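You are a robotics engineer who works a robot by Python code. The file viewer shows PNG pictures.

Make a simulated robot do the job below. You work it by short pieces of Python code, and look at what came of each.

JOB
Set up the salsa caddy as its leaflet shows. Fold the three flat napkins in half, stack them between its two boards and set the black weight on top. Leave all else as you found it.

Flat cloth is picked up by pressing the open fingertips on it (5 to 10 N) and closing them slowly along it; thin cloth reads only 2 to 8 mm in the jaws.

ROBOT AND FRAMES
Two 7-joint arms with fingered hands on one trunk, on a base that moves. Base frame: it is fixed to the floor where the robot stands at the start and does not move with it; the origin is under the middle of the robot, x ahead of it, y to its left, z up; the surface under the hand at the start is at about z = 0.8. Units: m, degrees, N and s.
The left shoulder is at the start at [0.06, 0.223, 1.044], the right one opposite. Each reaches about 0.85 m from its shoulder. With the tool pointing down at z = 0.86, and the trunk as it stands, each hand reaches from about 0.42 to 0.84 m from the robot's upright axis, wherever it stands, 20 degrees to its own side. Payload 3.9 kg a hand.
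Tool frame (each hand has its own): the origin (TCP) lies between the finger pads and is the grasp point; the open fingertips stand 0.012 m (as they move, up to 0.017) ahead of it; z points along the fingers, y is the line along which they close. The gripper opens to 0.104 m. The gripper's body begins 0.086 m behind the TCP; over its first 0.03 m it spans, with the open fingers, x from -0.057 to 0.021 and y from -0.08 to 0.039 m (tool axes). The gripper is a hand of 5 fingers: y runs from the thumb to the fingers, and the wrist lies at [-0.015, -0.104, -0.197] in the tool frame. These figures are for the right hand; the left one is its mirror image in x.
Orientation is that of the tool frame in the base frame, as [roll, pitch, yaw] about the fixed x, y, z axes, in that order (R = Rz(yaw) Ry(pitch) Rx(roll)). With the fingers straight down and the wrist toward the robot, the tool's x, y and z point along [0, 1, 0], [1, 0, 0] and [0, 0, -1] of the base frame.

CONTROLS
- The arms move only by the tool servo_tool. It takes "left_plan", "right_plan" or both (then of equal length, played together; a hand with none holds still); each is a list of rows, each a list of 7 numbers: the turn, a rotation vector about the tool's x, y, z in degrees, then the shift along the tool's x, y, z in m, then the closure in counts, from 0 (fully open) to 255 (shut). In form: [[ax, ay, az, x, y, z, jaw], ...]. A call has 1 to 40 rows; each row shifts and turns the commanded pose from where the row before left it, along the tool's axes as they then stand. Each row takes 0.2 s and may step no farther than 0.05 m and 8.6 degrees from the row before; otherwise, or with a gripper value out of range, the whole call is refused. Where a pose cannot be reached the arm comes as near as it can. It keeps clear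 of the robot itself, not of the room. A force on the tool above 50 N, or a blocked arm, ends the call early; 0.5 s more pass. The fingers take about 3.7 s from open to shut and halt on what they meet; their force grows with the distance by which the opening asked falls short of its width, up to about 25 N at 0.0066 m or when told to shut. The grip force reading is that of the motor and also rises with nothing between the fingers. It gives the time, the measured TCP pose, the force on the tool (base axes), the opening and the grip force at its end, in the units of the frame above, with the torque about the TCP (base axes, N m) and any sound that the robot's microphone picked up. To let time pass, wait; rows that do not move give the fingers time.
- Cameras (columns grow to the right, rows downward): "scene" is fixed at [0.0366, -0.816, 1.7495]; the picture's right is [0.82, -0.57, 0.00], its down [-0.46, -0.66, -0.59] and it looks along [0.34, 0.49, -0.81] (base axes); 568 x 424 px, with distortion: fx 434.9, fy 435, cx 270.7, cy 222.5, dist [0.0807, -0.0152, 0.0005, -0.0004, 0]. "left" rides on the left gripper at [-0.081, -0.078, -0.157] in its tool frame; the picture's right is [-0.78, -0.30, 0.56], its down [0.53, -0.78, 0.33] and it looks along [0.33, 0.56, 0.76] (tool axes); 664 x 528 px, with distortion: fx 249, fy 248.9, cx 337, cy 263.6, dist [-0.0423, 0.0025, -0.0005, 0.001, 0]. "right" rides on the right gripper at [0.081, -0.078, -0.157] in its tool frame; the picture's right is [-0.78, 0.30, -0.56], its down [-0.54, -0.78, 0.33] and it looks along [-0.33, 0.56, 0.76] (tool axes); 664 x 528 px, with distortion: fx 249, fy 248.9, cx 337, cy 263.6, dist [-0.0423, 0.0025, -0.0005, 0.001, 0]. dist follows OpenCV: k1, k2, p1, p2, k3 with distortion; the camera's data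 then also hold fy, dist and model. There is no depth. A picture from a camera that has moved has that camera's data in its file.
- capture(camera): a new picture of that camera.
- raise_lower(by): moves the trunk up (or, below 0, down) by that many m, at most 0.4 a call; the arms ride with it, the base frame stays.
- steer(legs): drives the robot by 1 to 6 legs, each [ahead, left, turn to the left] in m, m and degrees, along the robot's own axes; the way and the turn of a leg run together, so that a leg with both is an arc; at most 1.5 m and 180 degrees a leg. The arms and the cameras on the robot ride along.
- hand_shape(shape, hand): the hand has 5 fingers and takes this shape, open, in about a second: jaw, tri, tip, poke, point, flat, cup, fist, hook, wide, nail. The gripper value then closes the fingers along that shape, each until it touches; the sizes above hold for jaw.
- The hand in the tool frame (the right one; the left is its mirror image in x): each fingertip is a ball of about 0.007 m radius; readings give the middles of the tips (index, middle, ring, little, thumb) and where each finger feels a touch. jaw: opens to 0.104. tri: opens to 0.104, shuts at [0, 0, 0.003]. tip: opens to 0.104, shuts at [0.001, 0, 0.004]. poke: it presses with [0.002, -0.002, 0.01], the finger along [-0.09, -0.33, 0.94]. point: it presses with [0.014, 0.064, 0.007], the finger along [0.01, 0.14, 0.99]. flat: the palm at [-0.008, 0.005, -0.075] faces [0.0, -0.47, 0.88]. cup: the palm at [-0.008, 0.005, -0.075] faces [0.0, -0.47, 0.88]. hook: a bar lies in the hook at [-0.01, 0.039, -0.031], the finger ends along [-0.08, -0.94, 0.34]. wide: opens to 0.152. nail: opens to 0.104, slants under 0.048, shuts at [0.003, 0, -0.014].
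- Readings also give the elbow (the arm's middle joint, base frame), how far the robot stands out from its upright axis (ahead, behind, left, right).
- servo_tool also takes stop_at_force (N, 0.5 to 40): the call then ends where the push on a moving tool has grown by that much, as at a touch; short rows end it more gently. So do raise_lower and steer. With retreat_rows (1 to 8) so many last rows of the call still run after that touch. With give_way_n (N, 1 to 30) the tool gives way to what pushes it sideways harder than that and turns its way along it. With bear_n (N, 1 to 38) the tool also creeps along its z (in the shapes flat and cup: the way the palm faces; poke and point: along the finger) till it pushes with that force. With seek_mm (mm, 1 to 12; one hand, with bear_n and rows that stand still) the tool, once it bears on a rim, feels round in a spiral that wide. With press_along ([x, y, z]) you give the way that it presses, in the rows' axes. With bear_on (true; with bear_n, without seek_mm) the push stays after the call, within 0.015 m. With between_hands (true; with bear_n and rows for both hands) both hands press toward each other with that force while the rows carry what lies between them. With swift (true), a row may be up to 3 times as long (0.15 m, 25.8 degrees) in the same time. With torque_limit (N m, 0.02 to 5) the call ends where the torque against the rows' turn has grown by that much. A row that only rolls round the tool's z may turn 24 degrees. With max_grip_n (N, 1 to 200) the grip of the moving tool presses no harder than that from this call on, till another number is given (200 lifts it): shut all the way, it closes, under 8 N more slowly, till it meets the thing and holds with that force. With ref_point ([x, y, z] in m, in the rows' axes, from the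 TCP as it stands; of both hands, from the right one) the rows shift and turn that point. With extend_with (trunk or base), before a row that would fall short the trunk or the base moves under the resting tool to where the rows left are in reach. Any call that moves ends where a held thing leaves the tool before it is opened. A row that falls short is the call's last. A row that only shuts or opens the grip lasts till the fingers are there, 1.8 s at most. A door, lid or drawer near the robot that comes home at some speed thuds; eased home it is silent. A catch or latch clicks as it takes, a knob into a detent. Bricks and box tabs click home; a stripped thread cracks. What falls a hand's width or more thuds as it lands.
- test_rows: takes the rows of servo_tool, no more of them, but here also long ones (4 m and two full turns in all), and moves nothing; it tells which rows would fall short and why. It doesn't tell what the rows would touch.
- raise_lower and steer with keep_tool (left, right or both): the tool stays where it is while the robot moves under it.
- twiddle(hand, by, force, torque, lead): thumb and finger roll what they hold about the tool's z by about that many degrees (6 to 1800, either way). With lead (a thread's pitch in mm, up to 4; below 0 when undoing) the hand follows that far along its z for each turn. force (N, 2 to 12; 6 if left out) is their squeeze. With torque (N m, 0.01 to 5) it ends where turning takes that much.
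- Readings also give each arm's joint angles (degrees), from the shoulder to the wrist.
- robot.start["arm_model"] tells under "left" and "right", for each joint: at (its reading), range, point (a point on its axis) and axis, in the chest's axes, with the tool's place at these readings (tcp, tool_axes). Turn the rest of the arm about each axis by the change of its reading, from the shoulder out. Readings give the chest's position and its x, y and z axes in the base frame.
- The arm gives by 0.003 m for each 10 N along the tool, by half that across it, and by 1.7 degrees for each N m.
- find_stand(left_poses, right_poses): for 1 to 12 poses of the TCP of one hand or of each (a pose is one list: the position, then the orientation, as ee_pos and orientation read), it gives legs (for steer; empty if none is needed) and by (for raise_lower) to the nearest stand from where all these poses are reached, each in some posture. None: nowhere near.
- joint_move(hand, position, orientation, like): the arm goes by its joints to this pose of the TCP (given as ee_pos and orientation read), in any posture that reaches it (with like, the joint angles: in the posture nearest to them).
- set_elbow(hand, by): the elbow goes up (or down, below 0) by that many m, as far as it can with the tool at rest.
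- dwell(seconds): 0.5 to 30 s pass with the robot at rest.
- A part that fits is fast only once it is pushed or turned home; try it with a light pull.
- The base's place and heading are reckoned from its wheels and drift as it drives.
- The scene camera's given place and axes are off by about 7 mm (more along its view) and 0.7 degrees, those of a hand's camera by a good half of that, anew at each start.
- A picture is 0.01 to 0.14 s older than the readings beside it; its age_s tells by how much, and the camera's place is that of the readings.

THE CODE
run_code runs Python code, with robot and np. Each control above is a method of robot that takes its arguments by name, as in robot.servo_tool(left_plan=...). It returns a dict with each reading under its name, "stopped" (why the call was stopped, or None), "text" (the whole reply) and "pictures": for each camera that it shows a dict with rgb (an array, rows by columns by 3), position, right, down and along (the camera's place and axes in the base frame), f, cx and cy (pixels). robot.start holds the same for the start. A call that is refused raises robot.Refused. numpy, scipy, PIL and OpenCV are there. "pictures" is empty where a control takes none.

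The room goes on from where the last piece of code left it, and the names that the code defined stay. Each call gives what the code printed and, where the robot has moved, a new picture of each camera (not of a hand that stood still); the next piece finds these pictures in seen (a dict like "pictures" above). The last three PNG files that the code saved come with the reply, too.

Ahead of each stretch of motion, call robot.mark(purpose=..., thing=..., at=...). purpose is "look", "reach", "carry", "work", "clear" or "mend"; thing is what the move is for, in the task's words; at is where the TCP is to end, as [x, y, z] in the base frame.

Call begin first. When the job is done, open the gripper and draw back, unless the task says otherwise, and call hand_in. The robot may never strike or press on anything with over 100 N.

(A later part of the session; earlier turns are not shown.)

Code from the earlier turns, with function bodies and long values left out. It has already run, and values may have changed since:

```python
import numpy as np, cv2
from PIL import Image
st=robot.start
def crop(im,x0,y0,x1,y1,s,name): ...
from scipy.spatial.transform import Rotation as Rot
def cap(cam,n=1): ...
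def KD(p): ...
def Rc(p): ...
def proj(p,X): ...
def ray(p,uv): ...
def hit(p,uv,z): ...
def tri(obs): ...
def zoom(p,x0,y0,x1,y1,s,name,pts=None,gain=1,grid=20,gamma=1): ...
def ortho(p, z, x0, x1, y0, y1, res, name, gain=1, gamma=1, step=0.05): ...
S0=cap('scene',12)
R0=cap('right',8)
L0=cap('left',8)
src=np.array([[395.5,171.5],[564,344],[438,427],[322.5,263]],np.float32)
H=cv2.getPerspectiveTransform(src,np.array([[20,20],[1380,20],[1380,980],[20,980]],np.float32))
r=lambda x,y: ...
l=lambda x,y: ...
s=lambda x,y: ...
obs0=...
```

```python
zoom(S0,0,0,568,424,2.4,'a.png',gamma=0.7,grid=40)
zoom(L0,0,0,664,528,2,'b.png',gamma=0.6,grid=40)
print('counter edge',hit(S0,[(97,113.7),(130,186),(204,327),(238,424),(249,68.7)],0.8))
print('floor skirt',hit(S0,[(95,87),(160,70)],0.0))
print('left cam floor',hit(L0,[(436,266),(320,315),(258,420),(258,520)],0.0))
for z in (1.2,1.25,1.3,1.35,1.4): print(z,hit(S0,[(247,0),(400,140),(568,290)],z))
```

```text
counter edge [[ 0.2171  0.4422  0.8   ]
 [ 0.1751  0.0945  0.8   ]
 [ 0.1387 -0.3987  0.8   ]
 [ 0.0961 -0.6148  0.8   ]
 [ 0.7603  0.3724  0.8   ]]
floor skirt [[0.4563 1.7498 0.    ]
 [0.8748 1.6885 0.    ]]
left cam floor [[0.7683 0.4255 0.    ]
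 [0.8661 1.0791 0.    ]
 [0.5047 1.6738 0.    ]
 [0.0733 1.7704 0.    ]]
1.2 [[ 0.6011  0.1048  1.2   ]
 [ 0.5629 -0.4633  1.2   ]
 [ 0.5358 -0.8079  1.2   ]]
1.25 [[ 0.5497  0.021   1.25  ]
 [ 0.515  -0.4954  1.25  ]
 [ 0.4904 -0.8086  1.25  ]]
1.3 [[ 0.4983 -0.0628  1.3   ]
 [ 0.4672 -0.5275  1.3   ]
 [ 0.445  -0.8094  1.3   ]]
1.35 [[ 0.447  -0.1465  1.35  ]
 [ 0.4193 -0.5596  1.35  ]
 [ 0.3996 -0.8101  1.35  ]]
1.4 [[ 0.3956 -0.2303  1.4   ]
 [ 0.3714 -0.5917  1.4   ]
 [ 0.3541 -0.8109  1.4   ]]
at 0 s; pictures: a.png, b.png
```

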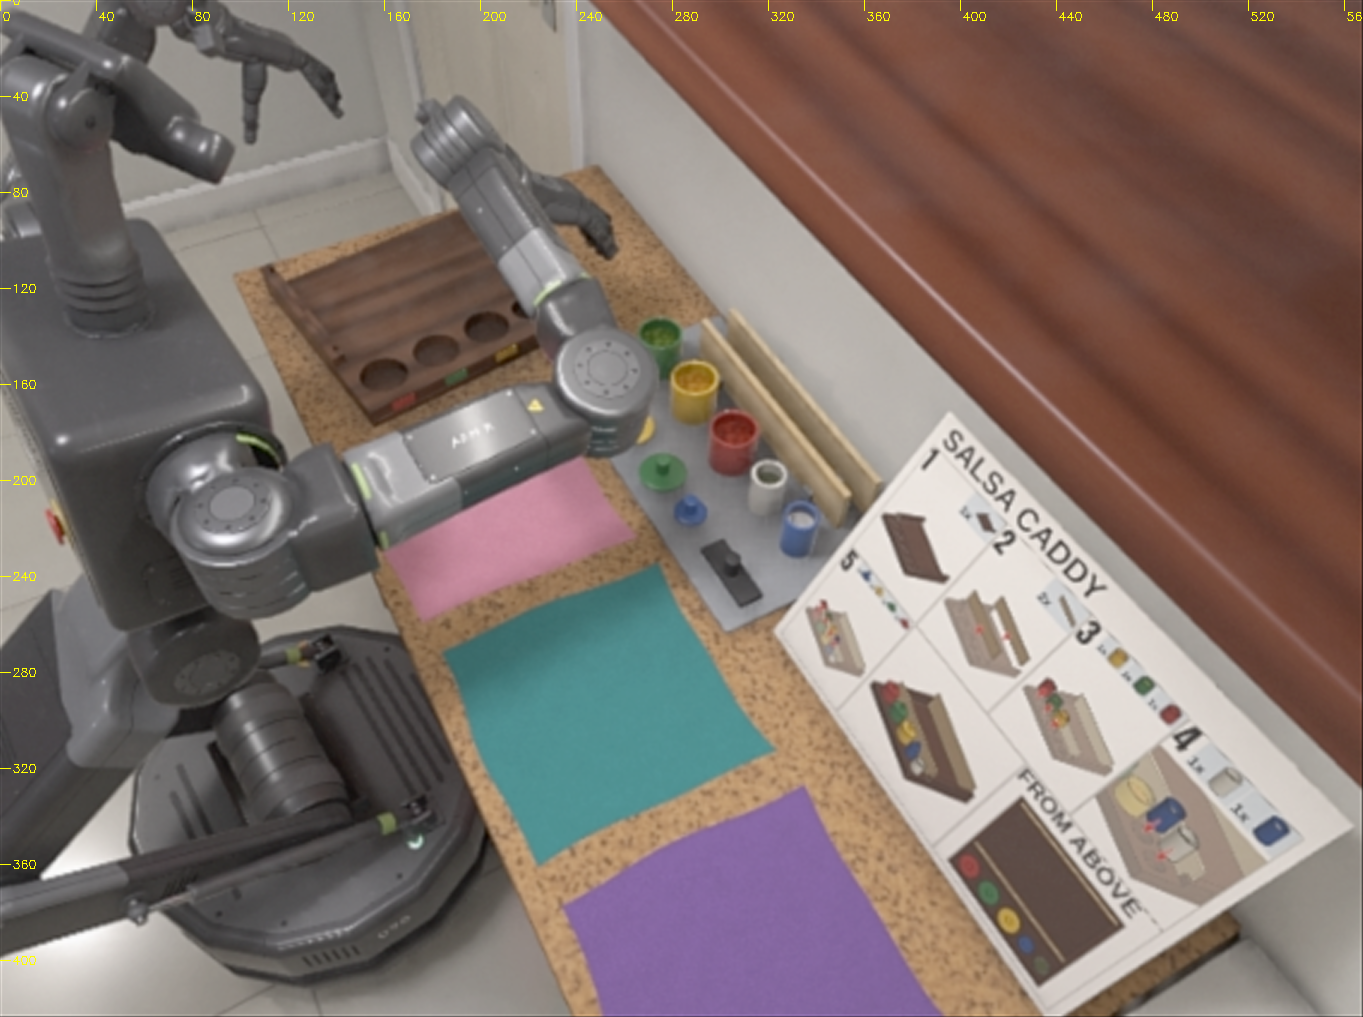

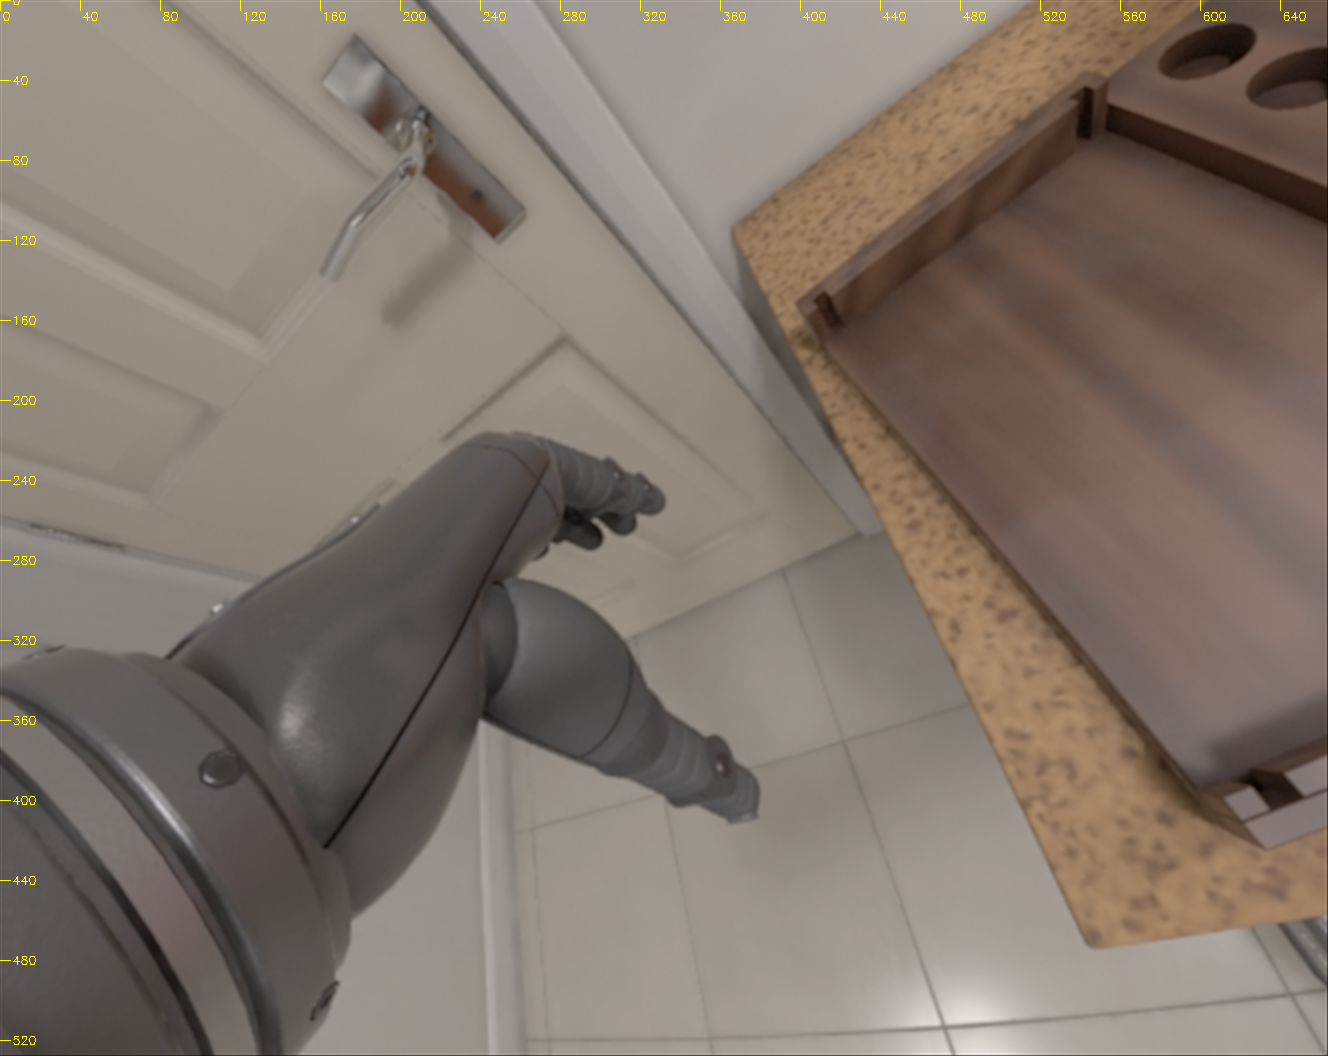

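```python
from scipy.optimize import least_squares
def orth(p,z,x0,x1,y0,y1,res):
    xs=np.arange(x1,x0,-res); ys=np.arange(y1,y0,-res)
    X,Y=np.meshgrid(xs,ys,indexing='ij'); W=np.stack([X,Y,np.full_like(X,z)],-1); uv=proj(p,W).astype(np.float32)
    o=cv2.remap(p['rgb'],uv[...,0],uv[...,1],cv2.INTER_CUBIC); return o,W
def cmask(o):
    h=cv2.cvtColor(cv2.GaussianBlur(o,(0,0),2.5),cv2.COLOR_RGB2HSV)
    return (h[...,0]>=10)&(h[...,0]<=19)&(h[...,1]>95)&(h[...,2]>70)
def match(A,B,z=0.8,box=(0.05,0.8,-0.9,0.45),res=0.001,hw=14,sr=25,stepp=14,thr=0.6,sig=1.2):
    a,W=orth(A,z,*box,res); b,_=orth(B,z,*box,res)
    ma=cv2.erode(cmask(a).astype(np.uint8),np.ones((2*hw+3,2*hw+3),np.uint8)); mb=cmask(b)
    def hp(o):
        g=cv2.cvtColor(o,cv2.COLOR_RGB2GRAY).astype(np.float32); return cv2.GaussianBlur(g,(0,0),sig)-cv2.GaussianBlur(g,(0,0),5)
    ga,gb=hp(a),hp(b); out=[]
    for i in range(hw+sr,a.shape[0]-hw-sr-1,stepp):
        for j in range(hw+sr,a.shape[1]-hw-sr-1,stepp):
            if not ma[i,j] or mb[i-sr:i+sr,j-sr:j+sr].mean()<0.3: continue
            c=cv2.matchTemplate(gb[i-hw-sr:i+hw+sr+1,j-hw-sr:j+hw+sr+1],ga[i-hw:i+hw+1,j-hw:j+hw+1],cv2.TM_CCOEFF_NORMED)
            u,v=np.unravel_index(c.argmax(),c.shape)
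            if c[u,v]<thr or u in(0,2*sr) or v in(0,2*sr): continue
            if mb[i+u-sr-hw:i+u-sr+hw+1,j+v-sr-hw:j+v-sr+hw+1].mean()<0.95: continue
            du=.5*(c[u-1,v]-c[u+1,v])/(c[u-1,v]-2*c[u,v]+c[u+1,v]); dv=.5*(c[u,v-1]-c[u,v+1])/(c[u,v-1]-2*c[u,v]+c[u,v+1])
            d=np.array([-(u-sr+du)*res,-(v-sr+dv)*res,0]); X=W[i,j]
            out.append((proj(A,X),proj(B,X+d),X,d,c[u,v]))
    return out
for n,(A,B) in {'RL':(R0,L0),'RS':(R0,S0),'LS':(L0,S0)}.items():
    m=match(A,B,sr=32); print(n,len(m))
    for q in m[::max(1,len(m)//12)]: print(q[2],q[3],round(q[4],2))
```

```text
RL 120
[0.726 0.334 0.8  ] [0.0038 0.0031 0.    ] 0.94
[0.712 0.32  0.8  ] [0.003  0.0027 0.    ] 0.96
[0.712 0.18  0.8  ] [ 0.0006 -0.0003  0.    ] 0.96
[0.698 0.292 0.8  ] [0.0021 0.0022 0.    ] 0.97
[0.698 0.152 0.8  ] [ 0.     -0.0005  0.    ] 0.96
[0.684 0.264 0.8  ] [0.0014 0.0018 0.    ] 0.97
[0.684 0.124 0.8  ] [-0.0009 -0.001   0.    ] 0.98
[0.67  0.236 0.8  ] [0.0007 0.001  0.    ] 0.97
[0.67  0.096 0.8  ] [-0.0018 -0.0011  0.    ] 0.98
[0.656 0.208 0.8  ] [-0.0004  0.0008  0.    ] 0.97
[0.642 0.32  0.8  ] [0.0016 0.0032 0.    ] 0.86
[0.642 0.18  0.8  ] [-0.0009  0.0003  0.    ] 0.85
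RS 64
[0.726 0.334 0.8  ] [0.0008 0.0249 0.    ] 0.72
[0.712 0.166 0.8  ] [-0.0006  0.0179  0.    ] 0.89
[0.712 0.096 0.8  ] [-0.0019  0.0154  0.    ] 0.87
[0.698 0.138 0.8  ] [-0.0015  0.0179  0.    ] 0.84
[0.698 0.068 0.8  ] [-0.002   0.0148  0.    ] 0.88
[0.684 0.124 0.8  ] [-0.0023  0.0168  0.    ] 0.89
[0.684 0.054 0.8  ] [-0.0027  0.0133  0.    ] 0.89
[0.67 0.11 0.8 ] [-0.0026  0.0161  0.    ] 0.83
[0.67 0.04 0.8 ] [-0.0023  0.0139  0.    ] 0.67
[0.656 0.096 0.8  ] [-0.0031  0.0158  0.    ] 0.87
[0.642 0.152 0.8  ] [-0.0035  0.0181  0.    ] 0.71
[0.642 0.082 0.8  ] [-0.0035  0.016   0.    ] 0.84
[0.628 0.068 0.8  ] [-0.0033  0.015   0.    ] 0.86
LS 43
[0.74  0.334 0.8  ] [-0.0036  0.022   0.    ] 0.79
[0.726 0.222 0.8  ] [-0.0017  0.0198  0.    ] 0.69
[0.712 0.18  0.8  ] [-0.0012  0.0188  0.    ] 0.86
[0.712 0.138 0.8  ] [-0.0013  0.0185  0.    ] 0.85
[0.698 0.18  0.8  ] [-0.0007  0.0182  0.    ] 0.65
[0.698 0.138 0.8  ] [-0.0011  0.0186  0.    ] 0.85
[0.698 0.096 0.8  ] [-0.001  0.017  0.   ] 0.81
[0.684 0.124 0.8  ] [-0.0014  0.0179  0.    ] 0.9
[0.67  0.152 0.8  ] [-0.0008  0.0176  0.    ] 0.68
[0.67 0.11 0.8 ] [-0.0012  0.0171  0.    ] 0.84
[0.656 0.138 0.8  ] [-0.0009  0.0179  0.    ] 0.89
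[0.656 0.096 0.8  ] [-0.0011  0.0168  0.    ] 0.87
[0.642 0.096 0.8  ] [-0.0011  0.0171  0.    ] 0.86
[0.628 0.082 0.8  ] [-0.0012  0.0169  0.    ] 0.85
[0.236 0.39  0.8  ] [-0.0037  0.0234  0.    ] 0.67
at 0 s; pictures: none, as the robot has not moved
```

```python
V={'S0':(S0,'scene',0),'R0':(R0,'right',0),'L0':(L0,'left',0)}
CAL={'scene':np.zeros(6),'right':np.zeros(6),'left':np.zeros(6),'zc':0.8,'base':{0:np.zeros(3)}}
def fix(p,cam,b=0,C=None):
    C=C or CAL; d=C[cam]; q=dict(p); R=Rc(p)
    pos=np.array(p['position'])+d[:3]@R; R2=Rot.from_rotvec(d[3:]).as_matrix()@R
    if cam!='scene' and b!=0:
        e=C['base'].get(b,np.zeros(3)); Rz=Rot.from_rotvec([0,0,e[2]]).as_matrix(); pos=Rz@pos+[e[0],e[1],0]; R2=R2@Rz.T
    q['position']=pos; q['right'],q['down'],q['along']=R2; return q
def F(n,C=None): return fix(*V[n],C)
M={}   # plane matches
def addmatch(a,b,**k):
    m=match(F(a),F(b),z=CAL['zc'],**k)
    if len(m)<3: print(a,b,'few',len(m)); return
    M[(a,b)]=(np.array([q[0] for q in m]),np.array([q[1] for q in m])); print(a,b,len(m),np.median([q[3] for q in m],0))
PTS={} # name -> list of (view,uv)
def BA(verbose=True):
    bs=[b for b in CAL['base'] if b!=0]
    def un(x):
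        C={'scene':x[0:6],'right':x[6:12],'left':x[12:18],'zc':x[18],'base':{0:np.zeros(3)}}
        for i,b in enumerate(bs): C['base'][b]=x[19+3*i:22+3*i]
        return C
    def res(x,rep=False):
        C=un(x); Fv={n:F(n,C) for n in V}; r=[]
        r+=[x[0:3]/0.007,x[3:6]/0.012,x[6:9]/0.004,x[9:12]/0.007,x[12:15]/0.004,x[15:18]/0.007,[(x[18]-ZP[0])/ZP[1]]]
        for b in bs: r.append(C['base'][b]/[0.02,0.02,0.03])
        for (a,b),(ua,ub) in M.items():
            d=(hit(Fv[a],ua,C['zc'])-hit(Fv[b],ub,C['zc']))[:,:2]
            if rep: print(a,b,len(d),'mean',d.mean(0)*1e3,'mad',np.median(abs(d),0)*1e3)
            r.append((d/0.0005*min(1,(12/len(d))**.5)).ravel())
        for k,o in PTS.items():
            X,e=tri([(Fv[v],np.array(uv)) for v,uv in o]); 
            ee=[proj(Fv[v],X)-uv for v,uv in o]
            if rep: print(k,X,e)
            r.append(np.ravel(ee)/0.8)
        for fn in EXTRA: r.append(fn(C,Fv))
        return np.concatenate(r)
    x0=np.r_[CAL['scene'],CAL['right'],CAL['left'],CAL['zc'],np.ravel([CAL['base'][b] for b in bs])]
    o=least_squares(res,x0,loss='soft_l1',f_scale=1.5,x_scale=0.003)
    CAL.update(un(o.x))
    if verbose:
        res(o.x,True); print(CAL); print('sd',np.sqrt(np.diag(np.linalg.inv(o.jac.T@o.jac))))
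EXTRA=[]; ZP=[0.8,0.01]
for a,b in(('R0','L0'),('R0','S0'),('L0','S0')): addmatch(a,b,sr=32)
nm={id(R0):'R0',id(L0):'L0',id(S0):'S0'}
for k in ['farwall back outer top','farwall front outer top','mid wall back top inner','mid wall front bot inner','hole5','hole3','hole2']:
    PTS[k]=[(nm[id(p)],uv) for p,uv in obs0[k]]
r4=lambda x,y:(280+x/4,240+y/4); s8=lambda x,y:(245+x/8,120+y/8)
PTS['green knob']=[('R0',r4(630,731)),('S0',s8(251,574))]
PTS['blue knob']=[('R0',r4(737,804)),('S0',s8(342,704))]
PTS['pink corner']=[('R0',r4(617,967)),('S0',s8(161,828))]
PTS['teal corner']=[('R0',r4(683,989)),('S0',s8(234,913))]
PTS['mat corner']=[('R0',r4(861,1025)),('S0',s8(462,1148))]
BA()
```

```text
R0 L0 120 [0.0005 0.0009 0.    ]
R0 S0 64 [-0.0023  0.0163  0.    ]
L0 S0 43 [-0.0012  0.0181  0.    ]
R0 L0 120 mean [-0.2141 -0.2571] mad [0.0973 0.097 ]
R0 S0 64 mean [0.0443 0.0403] mad [0.1857 0.2209]
L0 S0 43 mean [-0.0053 -0.0454] mad [0.201  0.3008]
farwall back outer top [0.5699 0.353  0.8495] [array([-0.1,  2.2]), array([-1.1, -0.7])]
farwall front outer top [0.5805 0.1594 0.8422] [array([-0.3,  1.6]), array([-1.4, -0.5])]
mid wall back top inner [0.56   0.3419 0.8418] [array([-0.1,  0.3]), array([-0.2, -0.1])]
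mid wall front bot inner [0.5639 0.1776 0.8152] [array([ 0. , -0.6]), array([0.5, 0.2])]
hole5 [0.5508 0.1154 0.8291] [array([-0. ,  0.2]), array([-0.3, -0. ])]
hole3 [0.4397 0.1131 0.8271] [array([ 0.6, -0.5]), array([-0.2,  0. ])]
hole2 [0.3678 0.1103 0.8278] [array([ 0.4, -0.4]), array([-0.1, -0. ])]
green knob [ 0.4955 -0.197   0.8341] [array([ 0.2, -0.3]), array([-0.1,  0.1])]
blue knob [ 0.4877 -0.2607  0.8349] [array([ 0.2, -0.3]), array([-0.2,  0.1])]
pink corner [ 0.4252 -0.2473  0.7987] [array([-0.2,  0.5]), array([ 0.2, -0.1])]
teal corner [ 0.4254 -0.289   0.7977] [array([0., 0.]), array([-0., -0.])]
mat corner [ 0.4314 -0.4057  0.8032] [array([-0. ,  0.2]), array([ 0.1, -0.1])]
{'scene': array([-0.0005, -0.0004,  0.0018,  0.0056, -0.0104,  0.0054]), 'right': array([ 0.0008,  0.0019, -0.0041, -0.0032, -0.0006, -0.0033]), 'left': array([ 0.0002, -0.0017,  0.0035,  0.0028, -0.0048,  0.0056]), 'zc': np.float64(0.7989739537886552), 'base': {0: array([0., 0., 0.])}}
sd [0.0052 0.0041 0.0065 0.0015 0.0031 0.0034 0.0029 0.0029 0.0033 0.0038 0.0034 0.0034 0.003  0.0032 0.0033 0.0033 0.0029 0.0036 0.0037]
at 0 s; pictures: none, as the robot has not moved
```

```python
S=F('S0');R_=F('R0');L_=F('L0')
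zm=0.802
b=hit(S,s8(828,798),zm); print('front board near-end bottom (front face)',b)
for z in(0.86,0.87,0.875,0.88): print(z,hit(S,[s8(862,697),s8(877,688),s8(377,110),s8(393,99),s8(965,655),s8(980,645),s8(468,75),s8(484,65)],z)[:,:2].ravel())
def circ(c,r,z,n=40):
    t=np.linspace(0,2*np.pi,n,endpoint=False); return np.c_[c[0]+r*np.cos(t),c[1]+r*np.sin(t),np.full(n,z)]
cups={'green':((242,152),(235,278)),'yellow':((357,297),(350,405)),'red':((488,467),(477,570)),'white':((602,617),(590,715)),'blue':((712,752),(695,855))}
for k,(t,bb) in cups.items():
    B=hit(S,s8(*bb),zm); zs=np.arange(0.83,0.89,0.001); d=[np.linalg.norm(hit(S,s8(*t),z)[:2]-B[:2]) for z in zs]; z=zs[np.argmin(d)]
    print(k,B,z,min(d),hit(S,s8(*t),0.862))
ortho(R_,0.8275,0.3,0.62,0.03,0.4,0.0004,'a.png',gamma=0.6,step=0.02)
ortho(L_,0.842,0.2,0.62,0.08,0.4,0.0004,'b.png',gamma=0.6,step=0.02)
ortho(R_,0.842,0.45,0.62,0.05,0.4,0.0003,'c.png',gamma=0.6,step=0.02)
```

```text
front board near-end bottom (front face) [ 0.6167 -0.3655  0.802 ]
0.86 [ 0.6169 -0.3682  0.6234 -0.3681  0.6499 -0.058   0.6583 -0.0566  0.6562 -0.3738  0.663  -0.3734  0.6892 -0.0619  0.6974 -0.0609]
0.87 [ 0.6104 -0.3732  0.6168 -0.3731  0.643  -0.0665  0.6513 -0.0651  0.6492 -0.3788  0.656  -0.3784  0.6818 -0.0704  0.69   -0.0694]
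0.875 [ 0.6071 -0.3757  0.6135 -0.3756  0.6396 -0.0708  0.6478 -0.0694  0.6457 -0.3813  0.6525 -0.3809  0.6781 -0.0746  0.6862 -0.0736]
0.88 [ 0.6039 -0.3782  0.6102 -0.3782  0.6361 -0.0751  0.6443 -0.0737  0.6422 -0.3837  0.6489 -0.3834  0.6745 -0.0788  0.6825 -0.0779]
green [ 0.591  -0.0526  0.802 ] 0.866 0.0013635652006359598 [ 0.5946 -0.05    0.862 ]
yellow [ 0.5889 -0.1295  0.802 ] 0.858 0.0001699417252667904 [ 0.5863 -0.1327  0.862 ]
red [ 0.5796 -0.2188  0.802 ] 0.856 0.0005145007931764889 [ 0.576  -0.2223  0.862 ]
white [ 0.5723 -0.2925  0.802 ] 0.855 0.0013946857716789372 [ 0.567  -0.2958  0.862 ]
blue [ 0.5645 -0.3586  0.802 ] 0.858 0.0016721004041795543 [ 0.5613 -0.3592  0.862 ]
at 0 s; pictures: a.png, b.png, c.png
```

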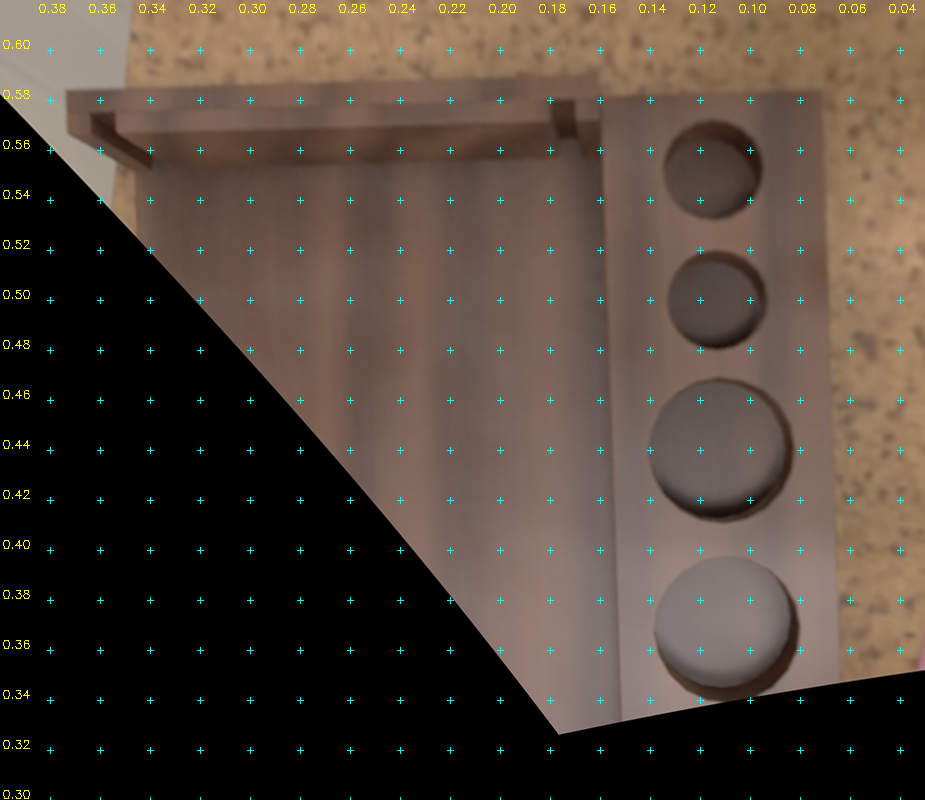

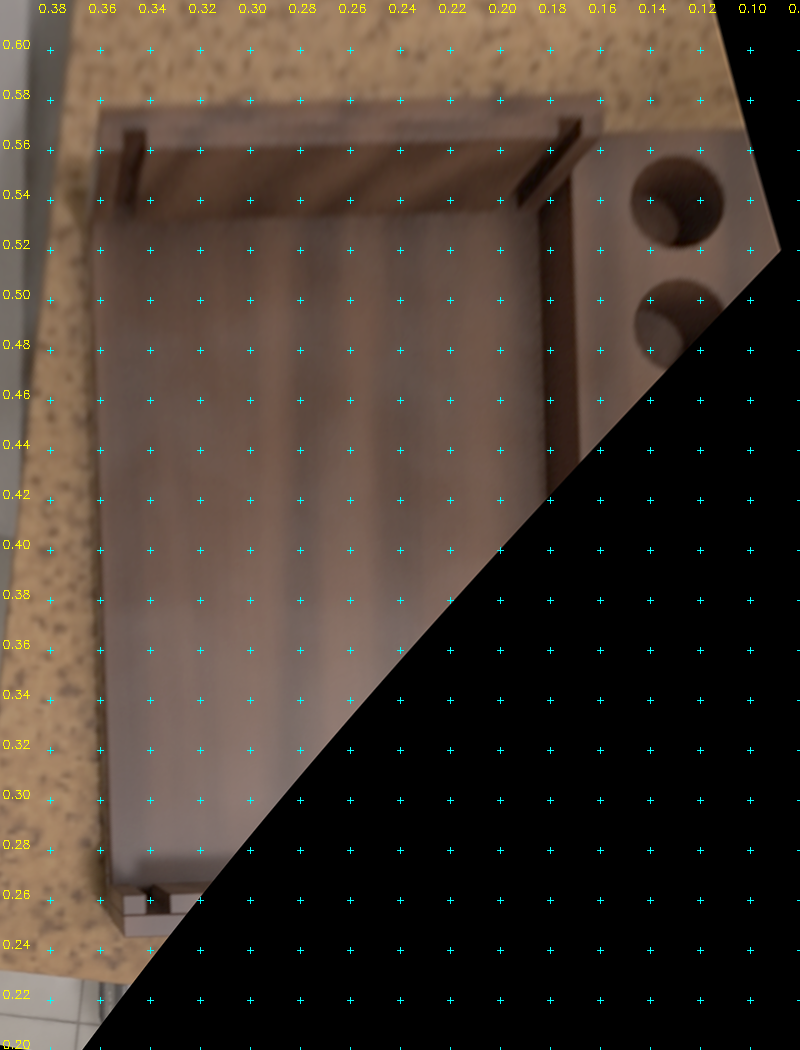

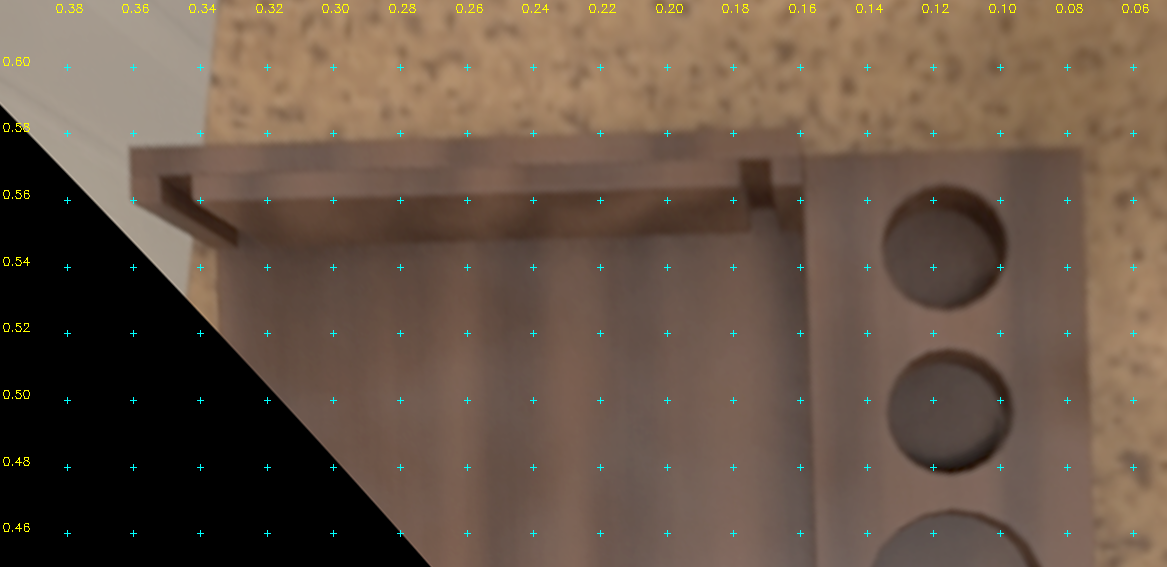

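```python
from scipy.spatial.transform import Slerp
ST={'r':st}
def upd(r):
    ST['r']=r; return r
def pose(h):
    r=ST['r']; return np.array(r[h+'_ee_pos'],float),Rot.from_euler('xyz',r[h+'_orientation'],degrees=True)
def down(yaw,tilt=0,roll=0):
    # yaw: heading of tool y (deg); tilt>0 moves the wrist back (fingers point toward +tool y); roll about tool y
    return Rot.from_euler('xyz',[180,0,90+yaw],degrees=True)*Rot.from_rotvec([-np.radians(tilt),0,0])*Rot.from_rotvec([0,np.radians(roll),0])
def cnt(o): return float(np.clip(255*(1-o/0.104),0,255))
JAW={'left':0.,'right':0.}
def torows(p0,R0_,seq):
    rows=[]
    for p,R,j in seq:
        rows.append([*map(float,np.degrees((R0_.inv()*R).as_rotvec())),*map(float,R0_.inv().apply(p-p0)),float(j)]); p0,R0_=p,R
    return rows
def path(h,wps,n=None,v=0.035,w=7.0,rnd=0.03,jaw=None,start=None,ease=True):
    p0,R0_=start or pose(h); Ps=[p0]+[np.array(q[0],float) for q in wps]; Rs=[R0_]
    for q in wps: Rs.append(q[1] if q[1] is not None else Rs[-1])
    seg=[max(np.linalg.norm(Ps[i+1]-Ps[i])/v,np.degrees((Rs[i].inv()*Rs[i+1]).magnitude())/w,1e-3) for i in range(len(wps))]
    T=np.r_[0,np.cumsum(seg)]; sl=Slerp(T,Rot.concatenate(Rs)); Ps=np.array(Ps)
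    if n is None: n=max(1,int(np.ceil(T[-1]*(1.2 if ease else 1)+(0.6 if ease else 0))))
    u=np.arange(1,n+1)/n
    if ease:
        a=0.16; vm=1/(1-a); u=np.where(u<a,vm*u*u/(2*a),np.where(u>1-a,1-vm*(1-u)**2/(2*a),vm*(u-a/2)))
    seq=[]; j=JAW[h] if jaw is None else jaw
    for t in u*T[-1]:
        t=min(t,T[-1]); hw=min(rnd/v,t,T[-1]-t); tt=np.linspace(t-hw,t+hw,9)
        p=np.array([np.interp(tt,T,Ps[:,k]).mean() for k in range(3)])
        seq.append((p,sl(np.clip(tt,0,T[-1])).mean(),j))
    return torows(p0,R0_,seq)
def show(r,hs=('right',)):
    print('t',r['clock'],'stopped',r['stopped'])
    for h in hs: print(h,r[h+'_ee_pos'],r[h+'_orientation'],'F',r[h+'_contact_force'],'T',r[h+'_torque'],'open',r[h+'_opening'],'grip',r[h+'_grip_force'],'\n  q',r[h+'_joint angles'],'elb',r[h+'_elbow'])
    known=('clock','left_','right_','trunk','robot x','stands','chest')
    for ln in r['text'].split('\n'):
        if not ln.startswith(known) or 'touch' in ln: print('  |',ln)
def go(right=None,left=None,quiet=False,**k):
    a={}
    if right is not None: a['right_plan']=right; JAW['right']=right[-1][6]
    if left is not None: a['left_plan']=left; JAW['left']=left[-1][6]
    r=upd(robot.servo_tool(**a,**k))
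    if not quiet or r['stopped']: show(r,[h for h in('right','left') if h+'_plan' in a])
    return r
def test(h,wps,**k):
    p0,R0_=pose(h); rows=torows(p0,R0_,[(np.array(p,float),R,JAW[h]) for p,R in wps])
    r=robot.test_rows(**{h+'_plan':rows}); print(r['text'])
print(down(0,20).as_matrix())
test('right',[((0.637,-0.213,0.92),down(-6.2)),((0.637,-0.213,0.85),down(-6.2)),((0.60,-0.2,0.96),down(-6.2)),((0.45,0.1,0.96),down(60)),((0.411,0.342,0.93),down(91.9)),((0.411,0.342,0.86),down(91.9))])
test('right',[((0.676,-0.217,0.92),down(-6.2,30)),((0.676,-0.217,0.85),down(-6.2,30)),((0.60,-0.2,0.96),down(-6.2,30)),((0.45,0.1,0.96),down(60,30)),((0.415,0.168,0.93),down(91.9,30)),((0.415,0.168,0.86),down(91.9,30))])
test('right',[((0.5,0.0,0.92),down(30)),((0.368,0.11,0.92),down(60)),((0.296,0.108,0.92),down(60)),((0.296,0.108,0.86),down(60))])
```

```text
[[ 0.      0.9397  0.342 ]
 [ 1.     -0.     -0.    ]
 [-0.      0.342  -0.9397]]
right hand would fall short: row 5, 6 (row 5: joint 7 at its end (1 is at the shoulder); short by 0.099 m and 13.0 degrees; no clear posture reaches the last pose from here; it does with the base 0.071 m ahead and 0.071 to the left; it does with the tool turned by [15.0, 1.0, 0.0] degrees about the base axes; with extend_with the robot looks for a place from which the rows are in reach)
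right fingertips at the last pose, as now bent (base frame): [[0.402, 0.399, 0.858], [0.419, 0.4, 0.857], [0.436, 0.401, 0.861], [0.451, 0.399, 0.88], [0.412, 0.282, 0.859]]
every row is in reach
right fingertips at the last pose, as now bent (base frame): [[0.406, 0.218, 0.888], [0.423, 0.22, 0.887], [0.44, 0.219, 0.891], [0.455, 0.208, 0.906], [0.416, 0.117, 0.83]]
every row is in reach
right fingertips at the last pose, as now bent (base frame): [[0.319, 0.16, 0.858], [0.334, 0.153, 0.857], [0.349, 0.144, 0.861], [0.361, 0.135, 0.88], [0.266, 0.056, 0.859]]
at 0 s; pictures: scene
```

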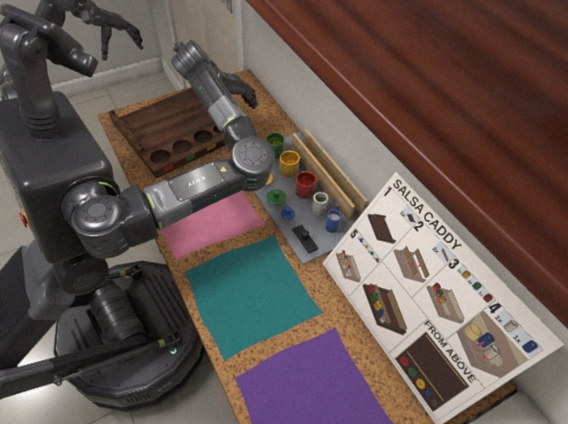

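```python
AM=st['arm_model']
def fk(h,q,chest=None,allp=False):
    m=AM[h]; R=np.eye(3); t=np.zeros(3); pts=[]
    for i in range(7):
        a=np.array(m['axis'][i]); p=np.array(m['point'][i]); pts.append(R@p+t)
        Ri=Rot.from_rotvec(a/np.linalg.norm(a)*np.radians(q[i]-m['at'][i])).as_matrix()
        t=R@(p-Ri@p)+t; R=R@Ri
    cp,cA=chest or (np.array(ST['r']['chest position']),np.array(ST['r']['chest axes']).T)
    P_=cp+cA@(R@np.array(m['tcp'])+t); Rt=cA@R@np.array(m['tool_axes']).T
    if allp: return P_,Rt,cp+np.array(pts)@cA.T
    return P_,Rt
print(fk('right',AM['right']['at'],allp=True))
for tl in (20,25,30):
    test('right',[((0.676,-0.217,0.92),down(-6.2,tl)),((0.676,-0.217,0.85),down(-6.2,tl)),((0.60,-0.2,0.96),down(-6.2,tl)),((0.45,0.1,0.96),down(60,tl)),((0.411,0.342,0.92),down(91.9,tl)),((0.411,0.342,0.86),down(91.9,tl))])
test('right',[((0.637,-0.213,0.92),down(-6.2)),((0.637,-0.213,0.85),down(-6.2)),((0.60,-0.2,0.96),down(-6.2)),((0.45,0.1,0.96),down(60)),((0.415,0.168,0.92),down(91.9)),((0.415,0.168,0.86),down(91.9))])
print(hit(F('R0'),[(177,75),(250,143),(330,212),(350,229)],0.8), hit(F('S0'),[(249,68.7),(296,126)],0.8))
```

```text
(array([0.5161, 0.063 , 0.9328]), array([[-0.0009,  1.    ,  0.0013],
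       [ 1.    ,  0.0009,  0.002 ],
       [ 0.002 ,  0.0013, -1.    ]]), array([[ 0.0602, -0.1535,  1.0442],
       [ 0.0602, -0.2231,  1.0442],
       [ 0.1578, -0.2346,  1.043 ],
       [ 0.3878, -0.2426,  1.0457],
       [ 0.4089, -0.15  ,  1.0728],
       [ 0.4114,  0.0475,  1.1299],
       [ 0.4445,  0.0477,  1.086 ]]))
right hand would fall short: row 5, 6 (row 5: the arm would meet the robot's body; short by 0.047 m and 6.0 degrees; another posture of the arm reaches the last pose; with extend_with the robot looks for a place from which the rows are in reach)
right fingertips at the last pose, as now bent (base frame): [[0.402, 0.396, 0.878], [0.419, 0.398, 0.878], [0.436, 0.397, 0.881], [0.451, 0.389, 0.899], [0.412, 0.286, 0.839]]
every row is in reach
right fingertips at the last pose, as now bent (base frame): [[0.402, 0.395, 0.883], [0.419, 0.396, 0.883], [0.436, 0.395, 0.886], [0.451, 0.386, 0.903], [0.412, 0.288, 0.834]]
every row is in reach
right fingertips at the last pose, as now bent (base frame): [[0.402, 0.392, 0.888], [0.419, 0.394, 0.887], [0.436, 0.393, 0.891], [0.451, 0.382, 0.906], [0.411, 0.291, 0.83]]
right hand would fall short: row 5, 6 (row 5: joint 7 at its end (1 is at the shoulder); short by 0.034 m and 13.0 degrees; another posture of the arm reaches the last pose; with extend_with the robot looks for a place from which the rows are in reach)
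right fingertips at the last pose, as now bent (base frame): [[0.406, 0.225, 0.858], [0.423, 0.226, 0.857], [0.44, 0.227, 0.861], [0.455, 0.225, 0.88], [0.416, 0.108, 0.859]]
[[0.7634 0.3528 0.8   ]
 [0.7436 0.2229 0.8   ]
 [0.7297 0.0646 0.8   ]
 [0.7265 0.0198 0.8   ]] [[0.7614 0.3497 0.8   ]
 [0.7228 0.015  0.8   ]]
at 0 s; pictures: scene
```

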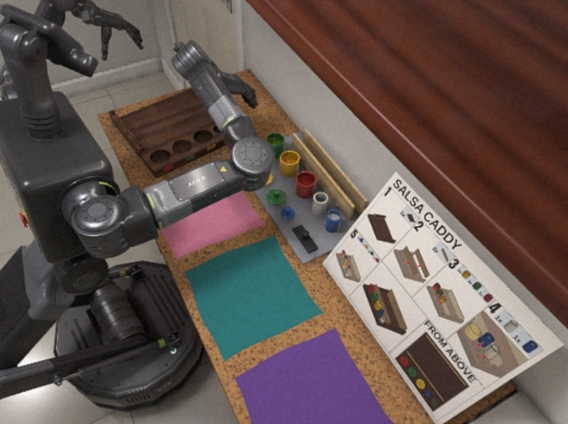

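```python
def ik(h,p,R,q0,wq=0.0,qref=None,chest=None):
    rg=np.array(AM[h]['range']); Rm=R.as_matrix()
    def f(q):
        P_,Rt=fk(h,q,chest); return np.r_[(P_-p)*1000,np.degrees(Rot.from_matrix(Rt@Rm.T).as_rotvec())*3,(q-(q0 if qref is None else qref))*wq]
    o=least_squares(f,np.clip(q0,rg[:,0]+1,rg[:,1]-1),bounds=(rg[:,0],rg[:,1]),max_nfev=60)
    return o.x,np.linalg.norm(o.fun[:6])
def sols(h,p,R,N=40,chest=None):
    rg=np.array(AM[h]['range']); rs=np.random.RandomState(0); out=[]
    for i in range(N):
        q,e=ik(h,np.array(p),R,rs.uniform(rg[:,0],rg[:,1]),chest=chest)
        if e<0.5 and all(np.abs(q-o[0]).max()>15 for o in out): out.append((q,fk(h,q,chest,True)[2][3]))
    out.sort(key=lambda o:(np.sign(o[0][5]),o[1][2]))
    for q,e in out: print(np.round(q),np.round(e,2),'margin',round(min((q-rg[:,0]).min(),(rg[:,1]-q).min())))
import time;t0=time.time()
for p,R in [((0.637,-0.213,0.85),down(-6.2)),((0.415,0.168,0.86),down(91.9)),((0.415,0.168,0.86),down(91.9,12))]:
    print(p); sols('right',p,R,25)
print(time.time()-t0)
```

```text
(0.637, -0.213, 0.85)
[  58.    8.  -10.   91.    6. -101.   14.] [ 0.31 -0.26  0.84] margin 14
[ 62. -21.  23.  91. -29. -95. -17.] [ 0.31 -0.11  0.87] margin 2
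[ 76.  36. -53.  91.  42. -87.  46.] [ 0.32 -0.4   0.94] margin 28
[-57. 143.  56.  91.  72. -52.  70.] [ 0.31 -0.41  1.14] margin 4
[ 59. -13.  13.  91. 161.  98. 171.] [ 0.31 -0.15  0.85] margin 1
[  60.   16.  -19.   91. -164.   99. -157.] [ 0.32 -0.31  0.86] margin 0
[  73.   34.  -47.   91. -142.   89. -137.] [ 0.32 -0.39  0.93] margin 22
[  82.   39.  -63.   91. -133.   82. -129.] [ 0.32 -0.42  0.97] margin 31
[  97.   42.  -85.   91. -123.   72. -121.] [ 0.32 -0.43  1.03] margin 41
[ 120.   39. -119.   91. -110.   55. -112.] [ 0.31 -0.41  1.12] margin 28
(0.415, 0.168, 0.86)
[  60.  -15.  -39.   91.   50. -102.  -23.] [ 0.31 -0.13  0.86] margin 8
[ 77.  -1. -61.  91.  72. -81. -11.] [ 0.37 -0.2   0.93] margin 22
[ 141.  -12. -137.   91. -163.  -24.  -72.] [ 0.31 -0.14  1.24] margin 1
[ 113.    4. -103.   91.  -70.   42.  168.] [ 0.38 -0.23  1.11] margin 4
(0.415, 0.168, 0.86)
[ 68.   2. -54.  97.  70. -76. -16.] [ 0.34 -0.22  0.88] margin 25
[ 132.   -0. -130.   97. -164.  -15.  -83.] [ 0.35 -0.21  1.21] margin 0
[100.  12. -92.  97. -81.  39. 168.] [ 0.38 -0.27  1.04] margin 4
[ 118.    8. -114.   97.  -51.   21.  152.] [ 0.37 -0.25  1.14] margin 20
2.072554588317871
at 0 s; pictures: none, as the robot has not moved
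```

```python
q0=np.array(st['right_joint angles'])
for tgt,R in [((0.50,-0.17,0.97),down(-6.2)),((0.42,-0.15,0.98),down(-6.2))]:
  for ref in ([76,36,-53,91,42,-87,46],[85,25,-65,105,60,-95,50]):
    q1,e=ik('right',np.array(tgt),R,np.array(ref,float),wq=0.01); print(tgt,np.round(q1),e)
    for u in np.linspace(0,1,9):
        P_,Rt,pts=fk('right',q0+(q1-q0)*u,allp=True); print('   ',np.round(P_,2),np.round(Rt[:,2],2),'wrist',np.round(pts[5],2))
```

```text
(0.5, -0.17, 0.97) [  86.   37.  -47.  118.   55. -115.   63.] 0.0015466227633718019
    [0.52 0.06 0.93] [ 0.  0. -1.] wrist [0.41 0.05 1.13]
    [0.44 0.16 0.97] [-0.36  0.59 -0.72] wrist [0.42 0.02 1.14]
    [0.39 0.2  1.08] [-0.51  0.86 -0.  ] wrist [ 0.42 -0.01  1.14]
    [0.41 0.18 1.21] [-0.19  0.71  0.68] wrist [ 0.42 -0.04  1.15]
    [0.49 0.1  1.28] [0.45 0.35 0.83] wrist [ 0.42 -0.07  1.15]
    [0.58 0.01 1.26] [0.93 0.05 0.37] wrist [ 0.42 -0.09  1.16]
    [ 0.63 -0.06  1.16] [ 0.94 -0.05 -0.33] wrist [ 0.41 -0.12  1.16]
    [ 0.59 -0.11  1.05] [ 0.54 -0.02 -0.84] wrist [ 0.4  -0.15  1.16]
    [ 0.5  -0.17  0.97] [-0. -0. -1.] wrist [ 0.39 -0.17  1.17]
(0.5, -0.17, 0.97) [  92.   41.  -55.  118.   60. -109.   67.] 0.0011150083946702208
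    [0.52 0.06 0.93] [ 0.  0. -1.] wrist [0.41 0.05 1.13]
    [0.45 0.15 0.96] [-0.35  0.58 -0.74] wrist [0.42 0.02 1.14]
    [0.39 0.2  1.07] [-0.5   0.86 -0.05] wrist [ 0.42 -0.01  1.14]
    [0.41 0.18 1.19] [-0.18  0.76  0.62] wrist [ 0.42 -0.04  1.15]
    [0.49 0.11 1.26] [0.45 0.44 0.78] wrist [ 0.42 -0.07  1.15]
    [0.58 0.03 1.25] [0.93 0.14 0.34] wrist [ 0.42 -0.1   1.16]
    [ 0.62 -0.04  1.16] [ 0.94 -0.   -0.34] wrist [ 0.41 -0.12  1.16]
    [ 0.59 -0.11  1.05] [ 0.54 -0.01 -0.84] wrist [ 0.4  -0.15  1.16]
    [ 0.5  -0.17  0.97] [-0. -0. -1.] wrist [ 0.39 -0.17  1.17]
(0.42, -0.15, 0.98) [  99.   42.  -58.  132.   71. -115.   83.] 0.0039173888271949375
    [0.52 0.06 0.93] [ 0.  0. -1.] wrist [0.41 0.05 1.13]
    [0.43 0.16 0.97] [-0.37  0.58 -0.72] wrist [0.41 0.02 1.14]
    [0.36 0.2  1.08] [-0.54  0.84 -0.01] wrist [ 0.4  -0.01  1.15]
    [0.36 0.18 1.2 ] [-0.18  0.75  0.64] wrist [ 0.39 -0.04  1.16]
    [0.43 0.13 1.27] [0.47 0.5  0.72] wrist [ 0.38 -0.06  1.16]
    [0.51 0.07 1.25] [0.92 0.31 0.23] wrist [ 0.37 -0.09  1.17]
    [0.54 0.   1.16] [ 0.88  0.2  -0.43] wrist [ 0.35 -0.11  1.17]
    [ 0.51 -0.06  1.05] [ 0.47  0.12 -0.88] wrist [ 0.33 -0.13  1.18]
    [ 0.42 -0.15  0.98] [-0. -0. -1.] wrist [ 0.31 -0.15  1.18]
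(0.42, -0.15, 0.98) [  99.   42.  -58.  132.   71. -115.   83.] 0.002382826130118153
    [0.52 0.06 0.93] [ 0.  0. -1.] wrist [0.41 0.05 1.13]
    [0.43 0.16 0.97] [-0.37  0.58 -0.72] wrist [0.41 0.02 1.14]
    [0.36 0.2  1.08] [-0.54  0.84 -0.01] wrist [ 0.4  -0.01  1.15]
    [0.36 0.18 1.2 ] [-0.18  0.75  0.64] wrist [ 0.39 -0.04  1.16]
    [0.43 0.13 1.27] [0.47 0.5  0.72] wrist [ 0.38 -0.06  1.16]
    [0.51 0.07 1.25] [0.92 0.31 0.23] wrist [ 0.37 -0.09  1.17]
    [0.54 0.   1.16] [ 0.88  0.2  -0.43] wrist [ 0.35 -0.11  1.17]
    [ 0.51 -0.06  1.05] [ 0.47  0.12 -0.88] wrist [ 0.33 -0.13  1.18]
    [ 0.42 -0.15  0.98] [-0. -0. -1.] wrist [ 0.31 -0.15  1.18]
at 0 s; pictures: none, as the robot has not moved
```

```python
def trace(h,wps,q=None,chest=None):
    q=np.array(ST['r'][h+'_joint angles']) if q is None else q; p0,R0_=pose(h); rg=np.array(AM[h]['range'])
    for p,R in wps:
        p=np.array(p,float); sl=Slerp([0,1],Rot.concatenate([R0_,R]))
        for u in np.linspace(0.2,1,5):
            q,e=ik(h,p0+(p-p0)*u,sl(u),q,wq=0.02,qref=q*0.8+0.2*rg.mean(1),chest=chest)
        print(np.round(p,3),np.round(q),'err',round(e,1),'elb',np.round(fk(h,q,chest,True)[2][3],2)); p0,R0_=p,R
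for tl,ro,slot,pick in [(0,-15,(0.415,0.168),(0.637,-0.213)),(0,-25,(0.415,0.168),(0.637,-0.213)),(15,-20,(0.411,0.342),(0.676,-0.217)),(15,-30,(0.411,0.342),(0.676,-0.217))]:
    print('---',tl,ro)
    w=[((*pick,0.92),down(-6.2,tl,ro)),((*pick,0.85),down(-6.2,tl,ro)),((0.60,-0.2,0.96),down(-6.2,tl,ro)),((0.45,0.1,0.96),down(60,tl,ro)),((*slot,0.91),down(91.9,tl,ro)),((*slot,0.86),down(91.9,tl,ro))]
    trace('right',w); test('right',w)
```

```text
--- 0 -15
[ 0.637 -0.213  0.92 ] [ 113.   34.  -97.   87. -118.   83. -125.] err 0.0 elb [ 0.34 -0.39  1.1 ]
[ 0.637 -0.213  0.85 ] [ 107.   35. -101.   88. -123.   77. -119.] err 0.0 elb [ 0.34 -0.39  1.08]
[ 0.6  -0.2   0.96] [ 118.   36.  -95.   94. -114.   89. -122.] err 0.0 elb [ 0.32 -0.4   1.13]
[0.45 0.1  0.96] [ 118.   13.  -88.  106. -105.   68. -145.] err 0.0 elb [ 0.37 -0.28  1.15]
[0.415 0.168 0.91 ] [ 124.    5. -103.  102.  -90.   39. -172.] err 5.9 elb [ 0.36 -0.23  1.17]
[0.415 0.168 0.86 ] [ 119.    4. -107.  101.  -95.   35. -172.] err 0.0 elb [ 0.37 -0.23  1.15]
right hand would fall short: row 5 (row 5: joint 7 at its end (1 is at the shoulder); short by 0.009 m and 3.0 degrees; another posture of the arm reaches the last pose; with extend_with the robot looks for a place from which the rows are in reach)
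right fingertips at the last pose, as now bent (base frame): [[0.407, 0.225, 0.857], [0.424, 0.226, 0.86], [0.439, 0.227, 0.868], [0.449, 0.225, 0.891], [0.416, 0.108, 0.859]]
--- 0 -25
[ 0.637 -0.213  0.92 ] [ 116.   29. -104.   85. -119.   86. -125.] err 0.0 elb [ 0.35 -0.36  1.12]
[ 0.637 -0.213  0.85 ] [ 112.   28. -110.   86. -123.   81. -119.] err 0.0 elb [ 0.35 -0.36  1.1 ]
[ 0.6  -0.2   0.96] [ 123.   30. -105.   92. -114.   91. -122.] err 0.0 elb [ 0.33 -0.37  1.15]
[0.45 0.1  0.96] [ 125.    9.  -94.  109. -110.   68. -140.] err 0.0 elb [ 0.36 -0.26  1.18]
[0.415 0.168 0.91 ] [ 118.    6.  -98.  107. -107.   47. -166.] err 0.0 elb [ 0.37 -0.24  1.14]
[0.415 0.168 0.86 ] [ 115.    4. -104.  108. -116.   43. -160.] err 0.0 elb [ 0.38 -0.23  1.13]
every row is in reach
right fingertips at the last pose, as now bent (base frame): [[0.408, 0.225, 0.856], [0.424, 0.226, 0.862], [0.437, 0.227, 0.873], [0.443, 0.225, 0.897], [0.417, 0.108, 0.859]]
--- 15 -20
[ 0.676 -0.217  0.92 ] [ 114.   32. -104.   89. -134.   78. -114.] err 0.0 elb [ 0.34 -0.38  1.11]
[ 0.676 -0.217  0.85 ] [ 108.   31. -108.   88. -140.   75. -107.] err 0.0 elb [ 0.35 -0.38  1.08]
[ 0.6  -0.2   0.96] [ 120.   36. -102.  106. -130.   90. -109.] err 0.0 elb [ 0.32 -0.4   1.13]
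[0.45 0.1  0.96] [ 118.   18.  -93.  119. -127.   62. -127.] err 0.0 elb [ 0.36 -0.3   1.14]
[0.411 0.342 0.91 ] [ 116.  -17. -102.   79. -107.   29. -160.] err 0.0 elb [ 0.36 -0.11  1.13]
[0.411 0.342 0.86 ] [ 115.  -20. -110.   79. -116.   22. -148.] err 0.0 elb [ 0.35 -0.1   1.12]
every row is in reach
right fingertips at the last pose, as now bent (base frame): [[0.403, 0.398, 0.872], [0.42, 0.398, 0.877], [0.434, 0.396, 0.886], [0.442, 0.389, 0.907], [0.412, 0.285, 0.844]]
--- 15 -30
[ 0.676 -0.217  0.92 ] [ 117.   25. -112.   85. -133.   82. -114.] err 0.0 elb [ 0.35 -0.35  1.13]
[ 0.676 -0.217  0.85 ] [ 113.   23. -119.   85. -136.   78. -105.] err 0.0 elb [ 0.36 -0.34  1.1 ]
[ 0.6  -0.2   0.96] [ 128.   28. -114.  103. -126.   91. -106.] err 0.0 elb [ 0.33 -0.36  1.17]
[0.45 0.1  0.96] [ 127.   12. -101.  121. -133.   66. -119.] err 0.0 elb [ 0.35 -0.27  1.19]
[0.411 0.342 0.91 ] [ 123.  -20. -107.   84. -129.   30. -136.] err 0.0 elb [ 0.34 -0.09  1.15]
[0.411 0.342 0.86 ] [ 117.  -21. -111.   83. -140.   30. -129.] err 0.0 elb [ 0.35 -0.09  1.12]
every row is in reach
right fingertips at the last pose, as now bent (base frame): [[0.404, 0.398, 0.871], [0.419, 0.398, 0.879], [0.432, 0.395, 0.89], [0.436, 0.387, 0.913], [0.413, 0.285, 0.844]]
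at 0 s; pictures: scene
```

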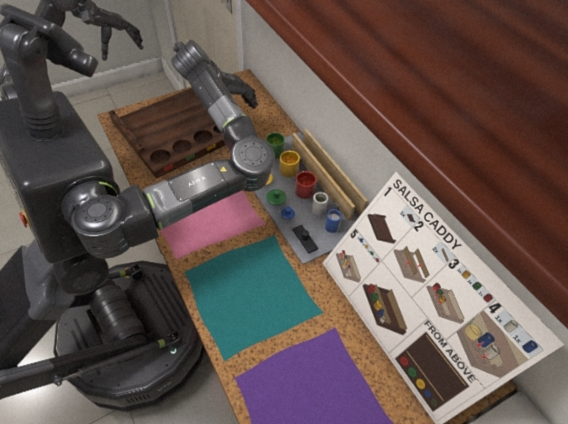

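```python
RB=down(-6.2,2,-23)
robot.mark(purpose='reach',thing='first board',at=[0.60,-0.195,0.925])
r=go(right=path('right',[((0.60,-0.195,0.925),RB)],n=13,jaw=cnt(0.022)))
print(r['right_fingertips'])
```

```text
t 3.8 stopped None
right [0.5993, -0.1961, 0.9263] [177.6, 22.9, 83.0] F [0.3, 0.4, 0.2] T [-0.05, 0.05, -0.03] open 0.0214 grip 0.2 
  q [108.8, 33.0, -90.3, 96.5, -126.8, 96.7, -121.8] elb [0.342, -0.385, 1.089]
  | right joints allow a turn about the tool's z of: [100.0, -40.0]
[[0.006, 0.0178, 0.0039], [-0.011, 0.0167, 0.0037], [-0.0264, 0.0182, 0.0002], [-0.0428, 0.0202, -0.0124], [0.0, -0.0182, 0.0037]]
at 4 s; pictures: scene, right
```

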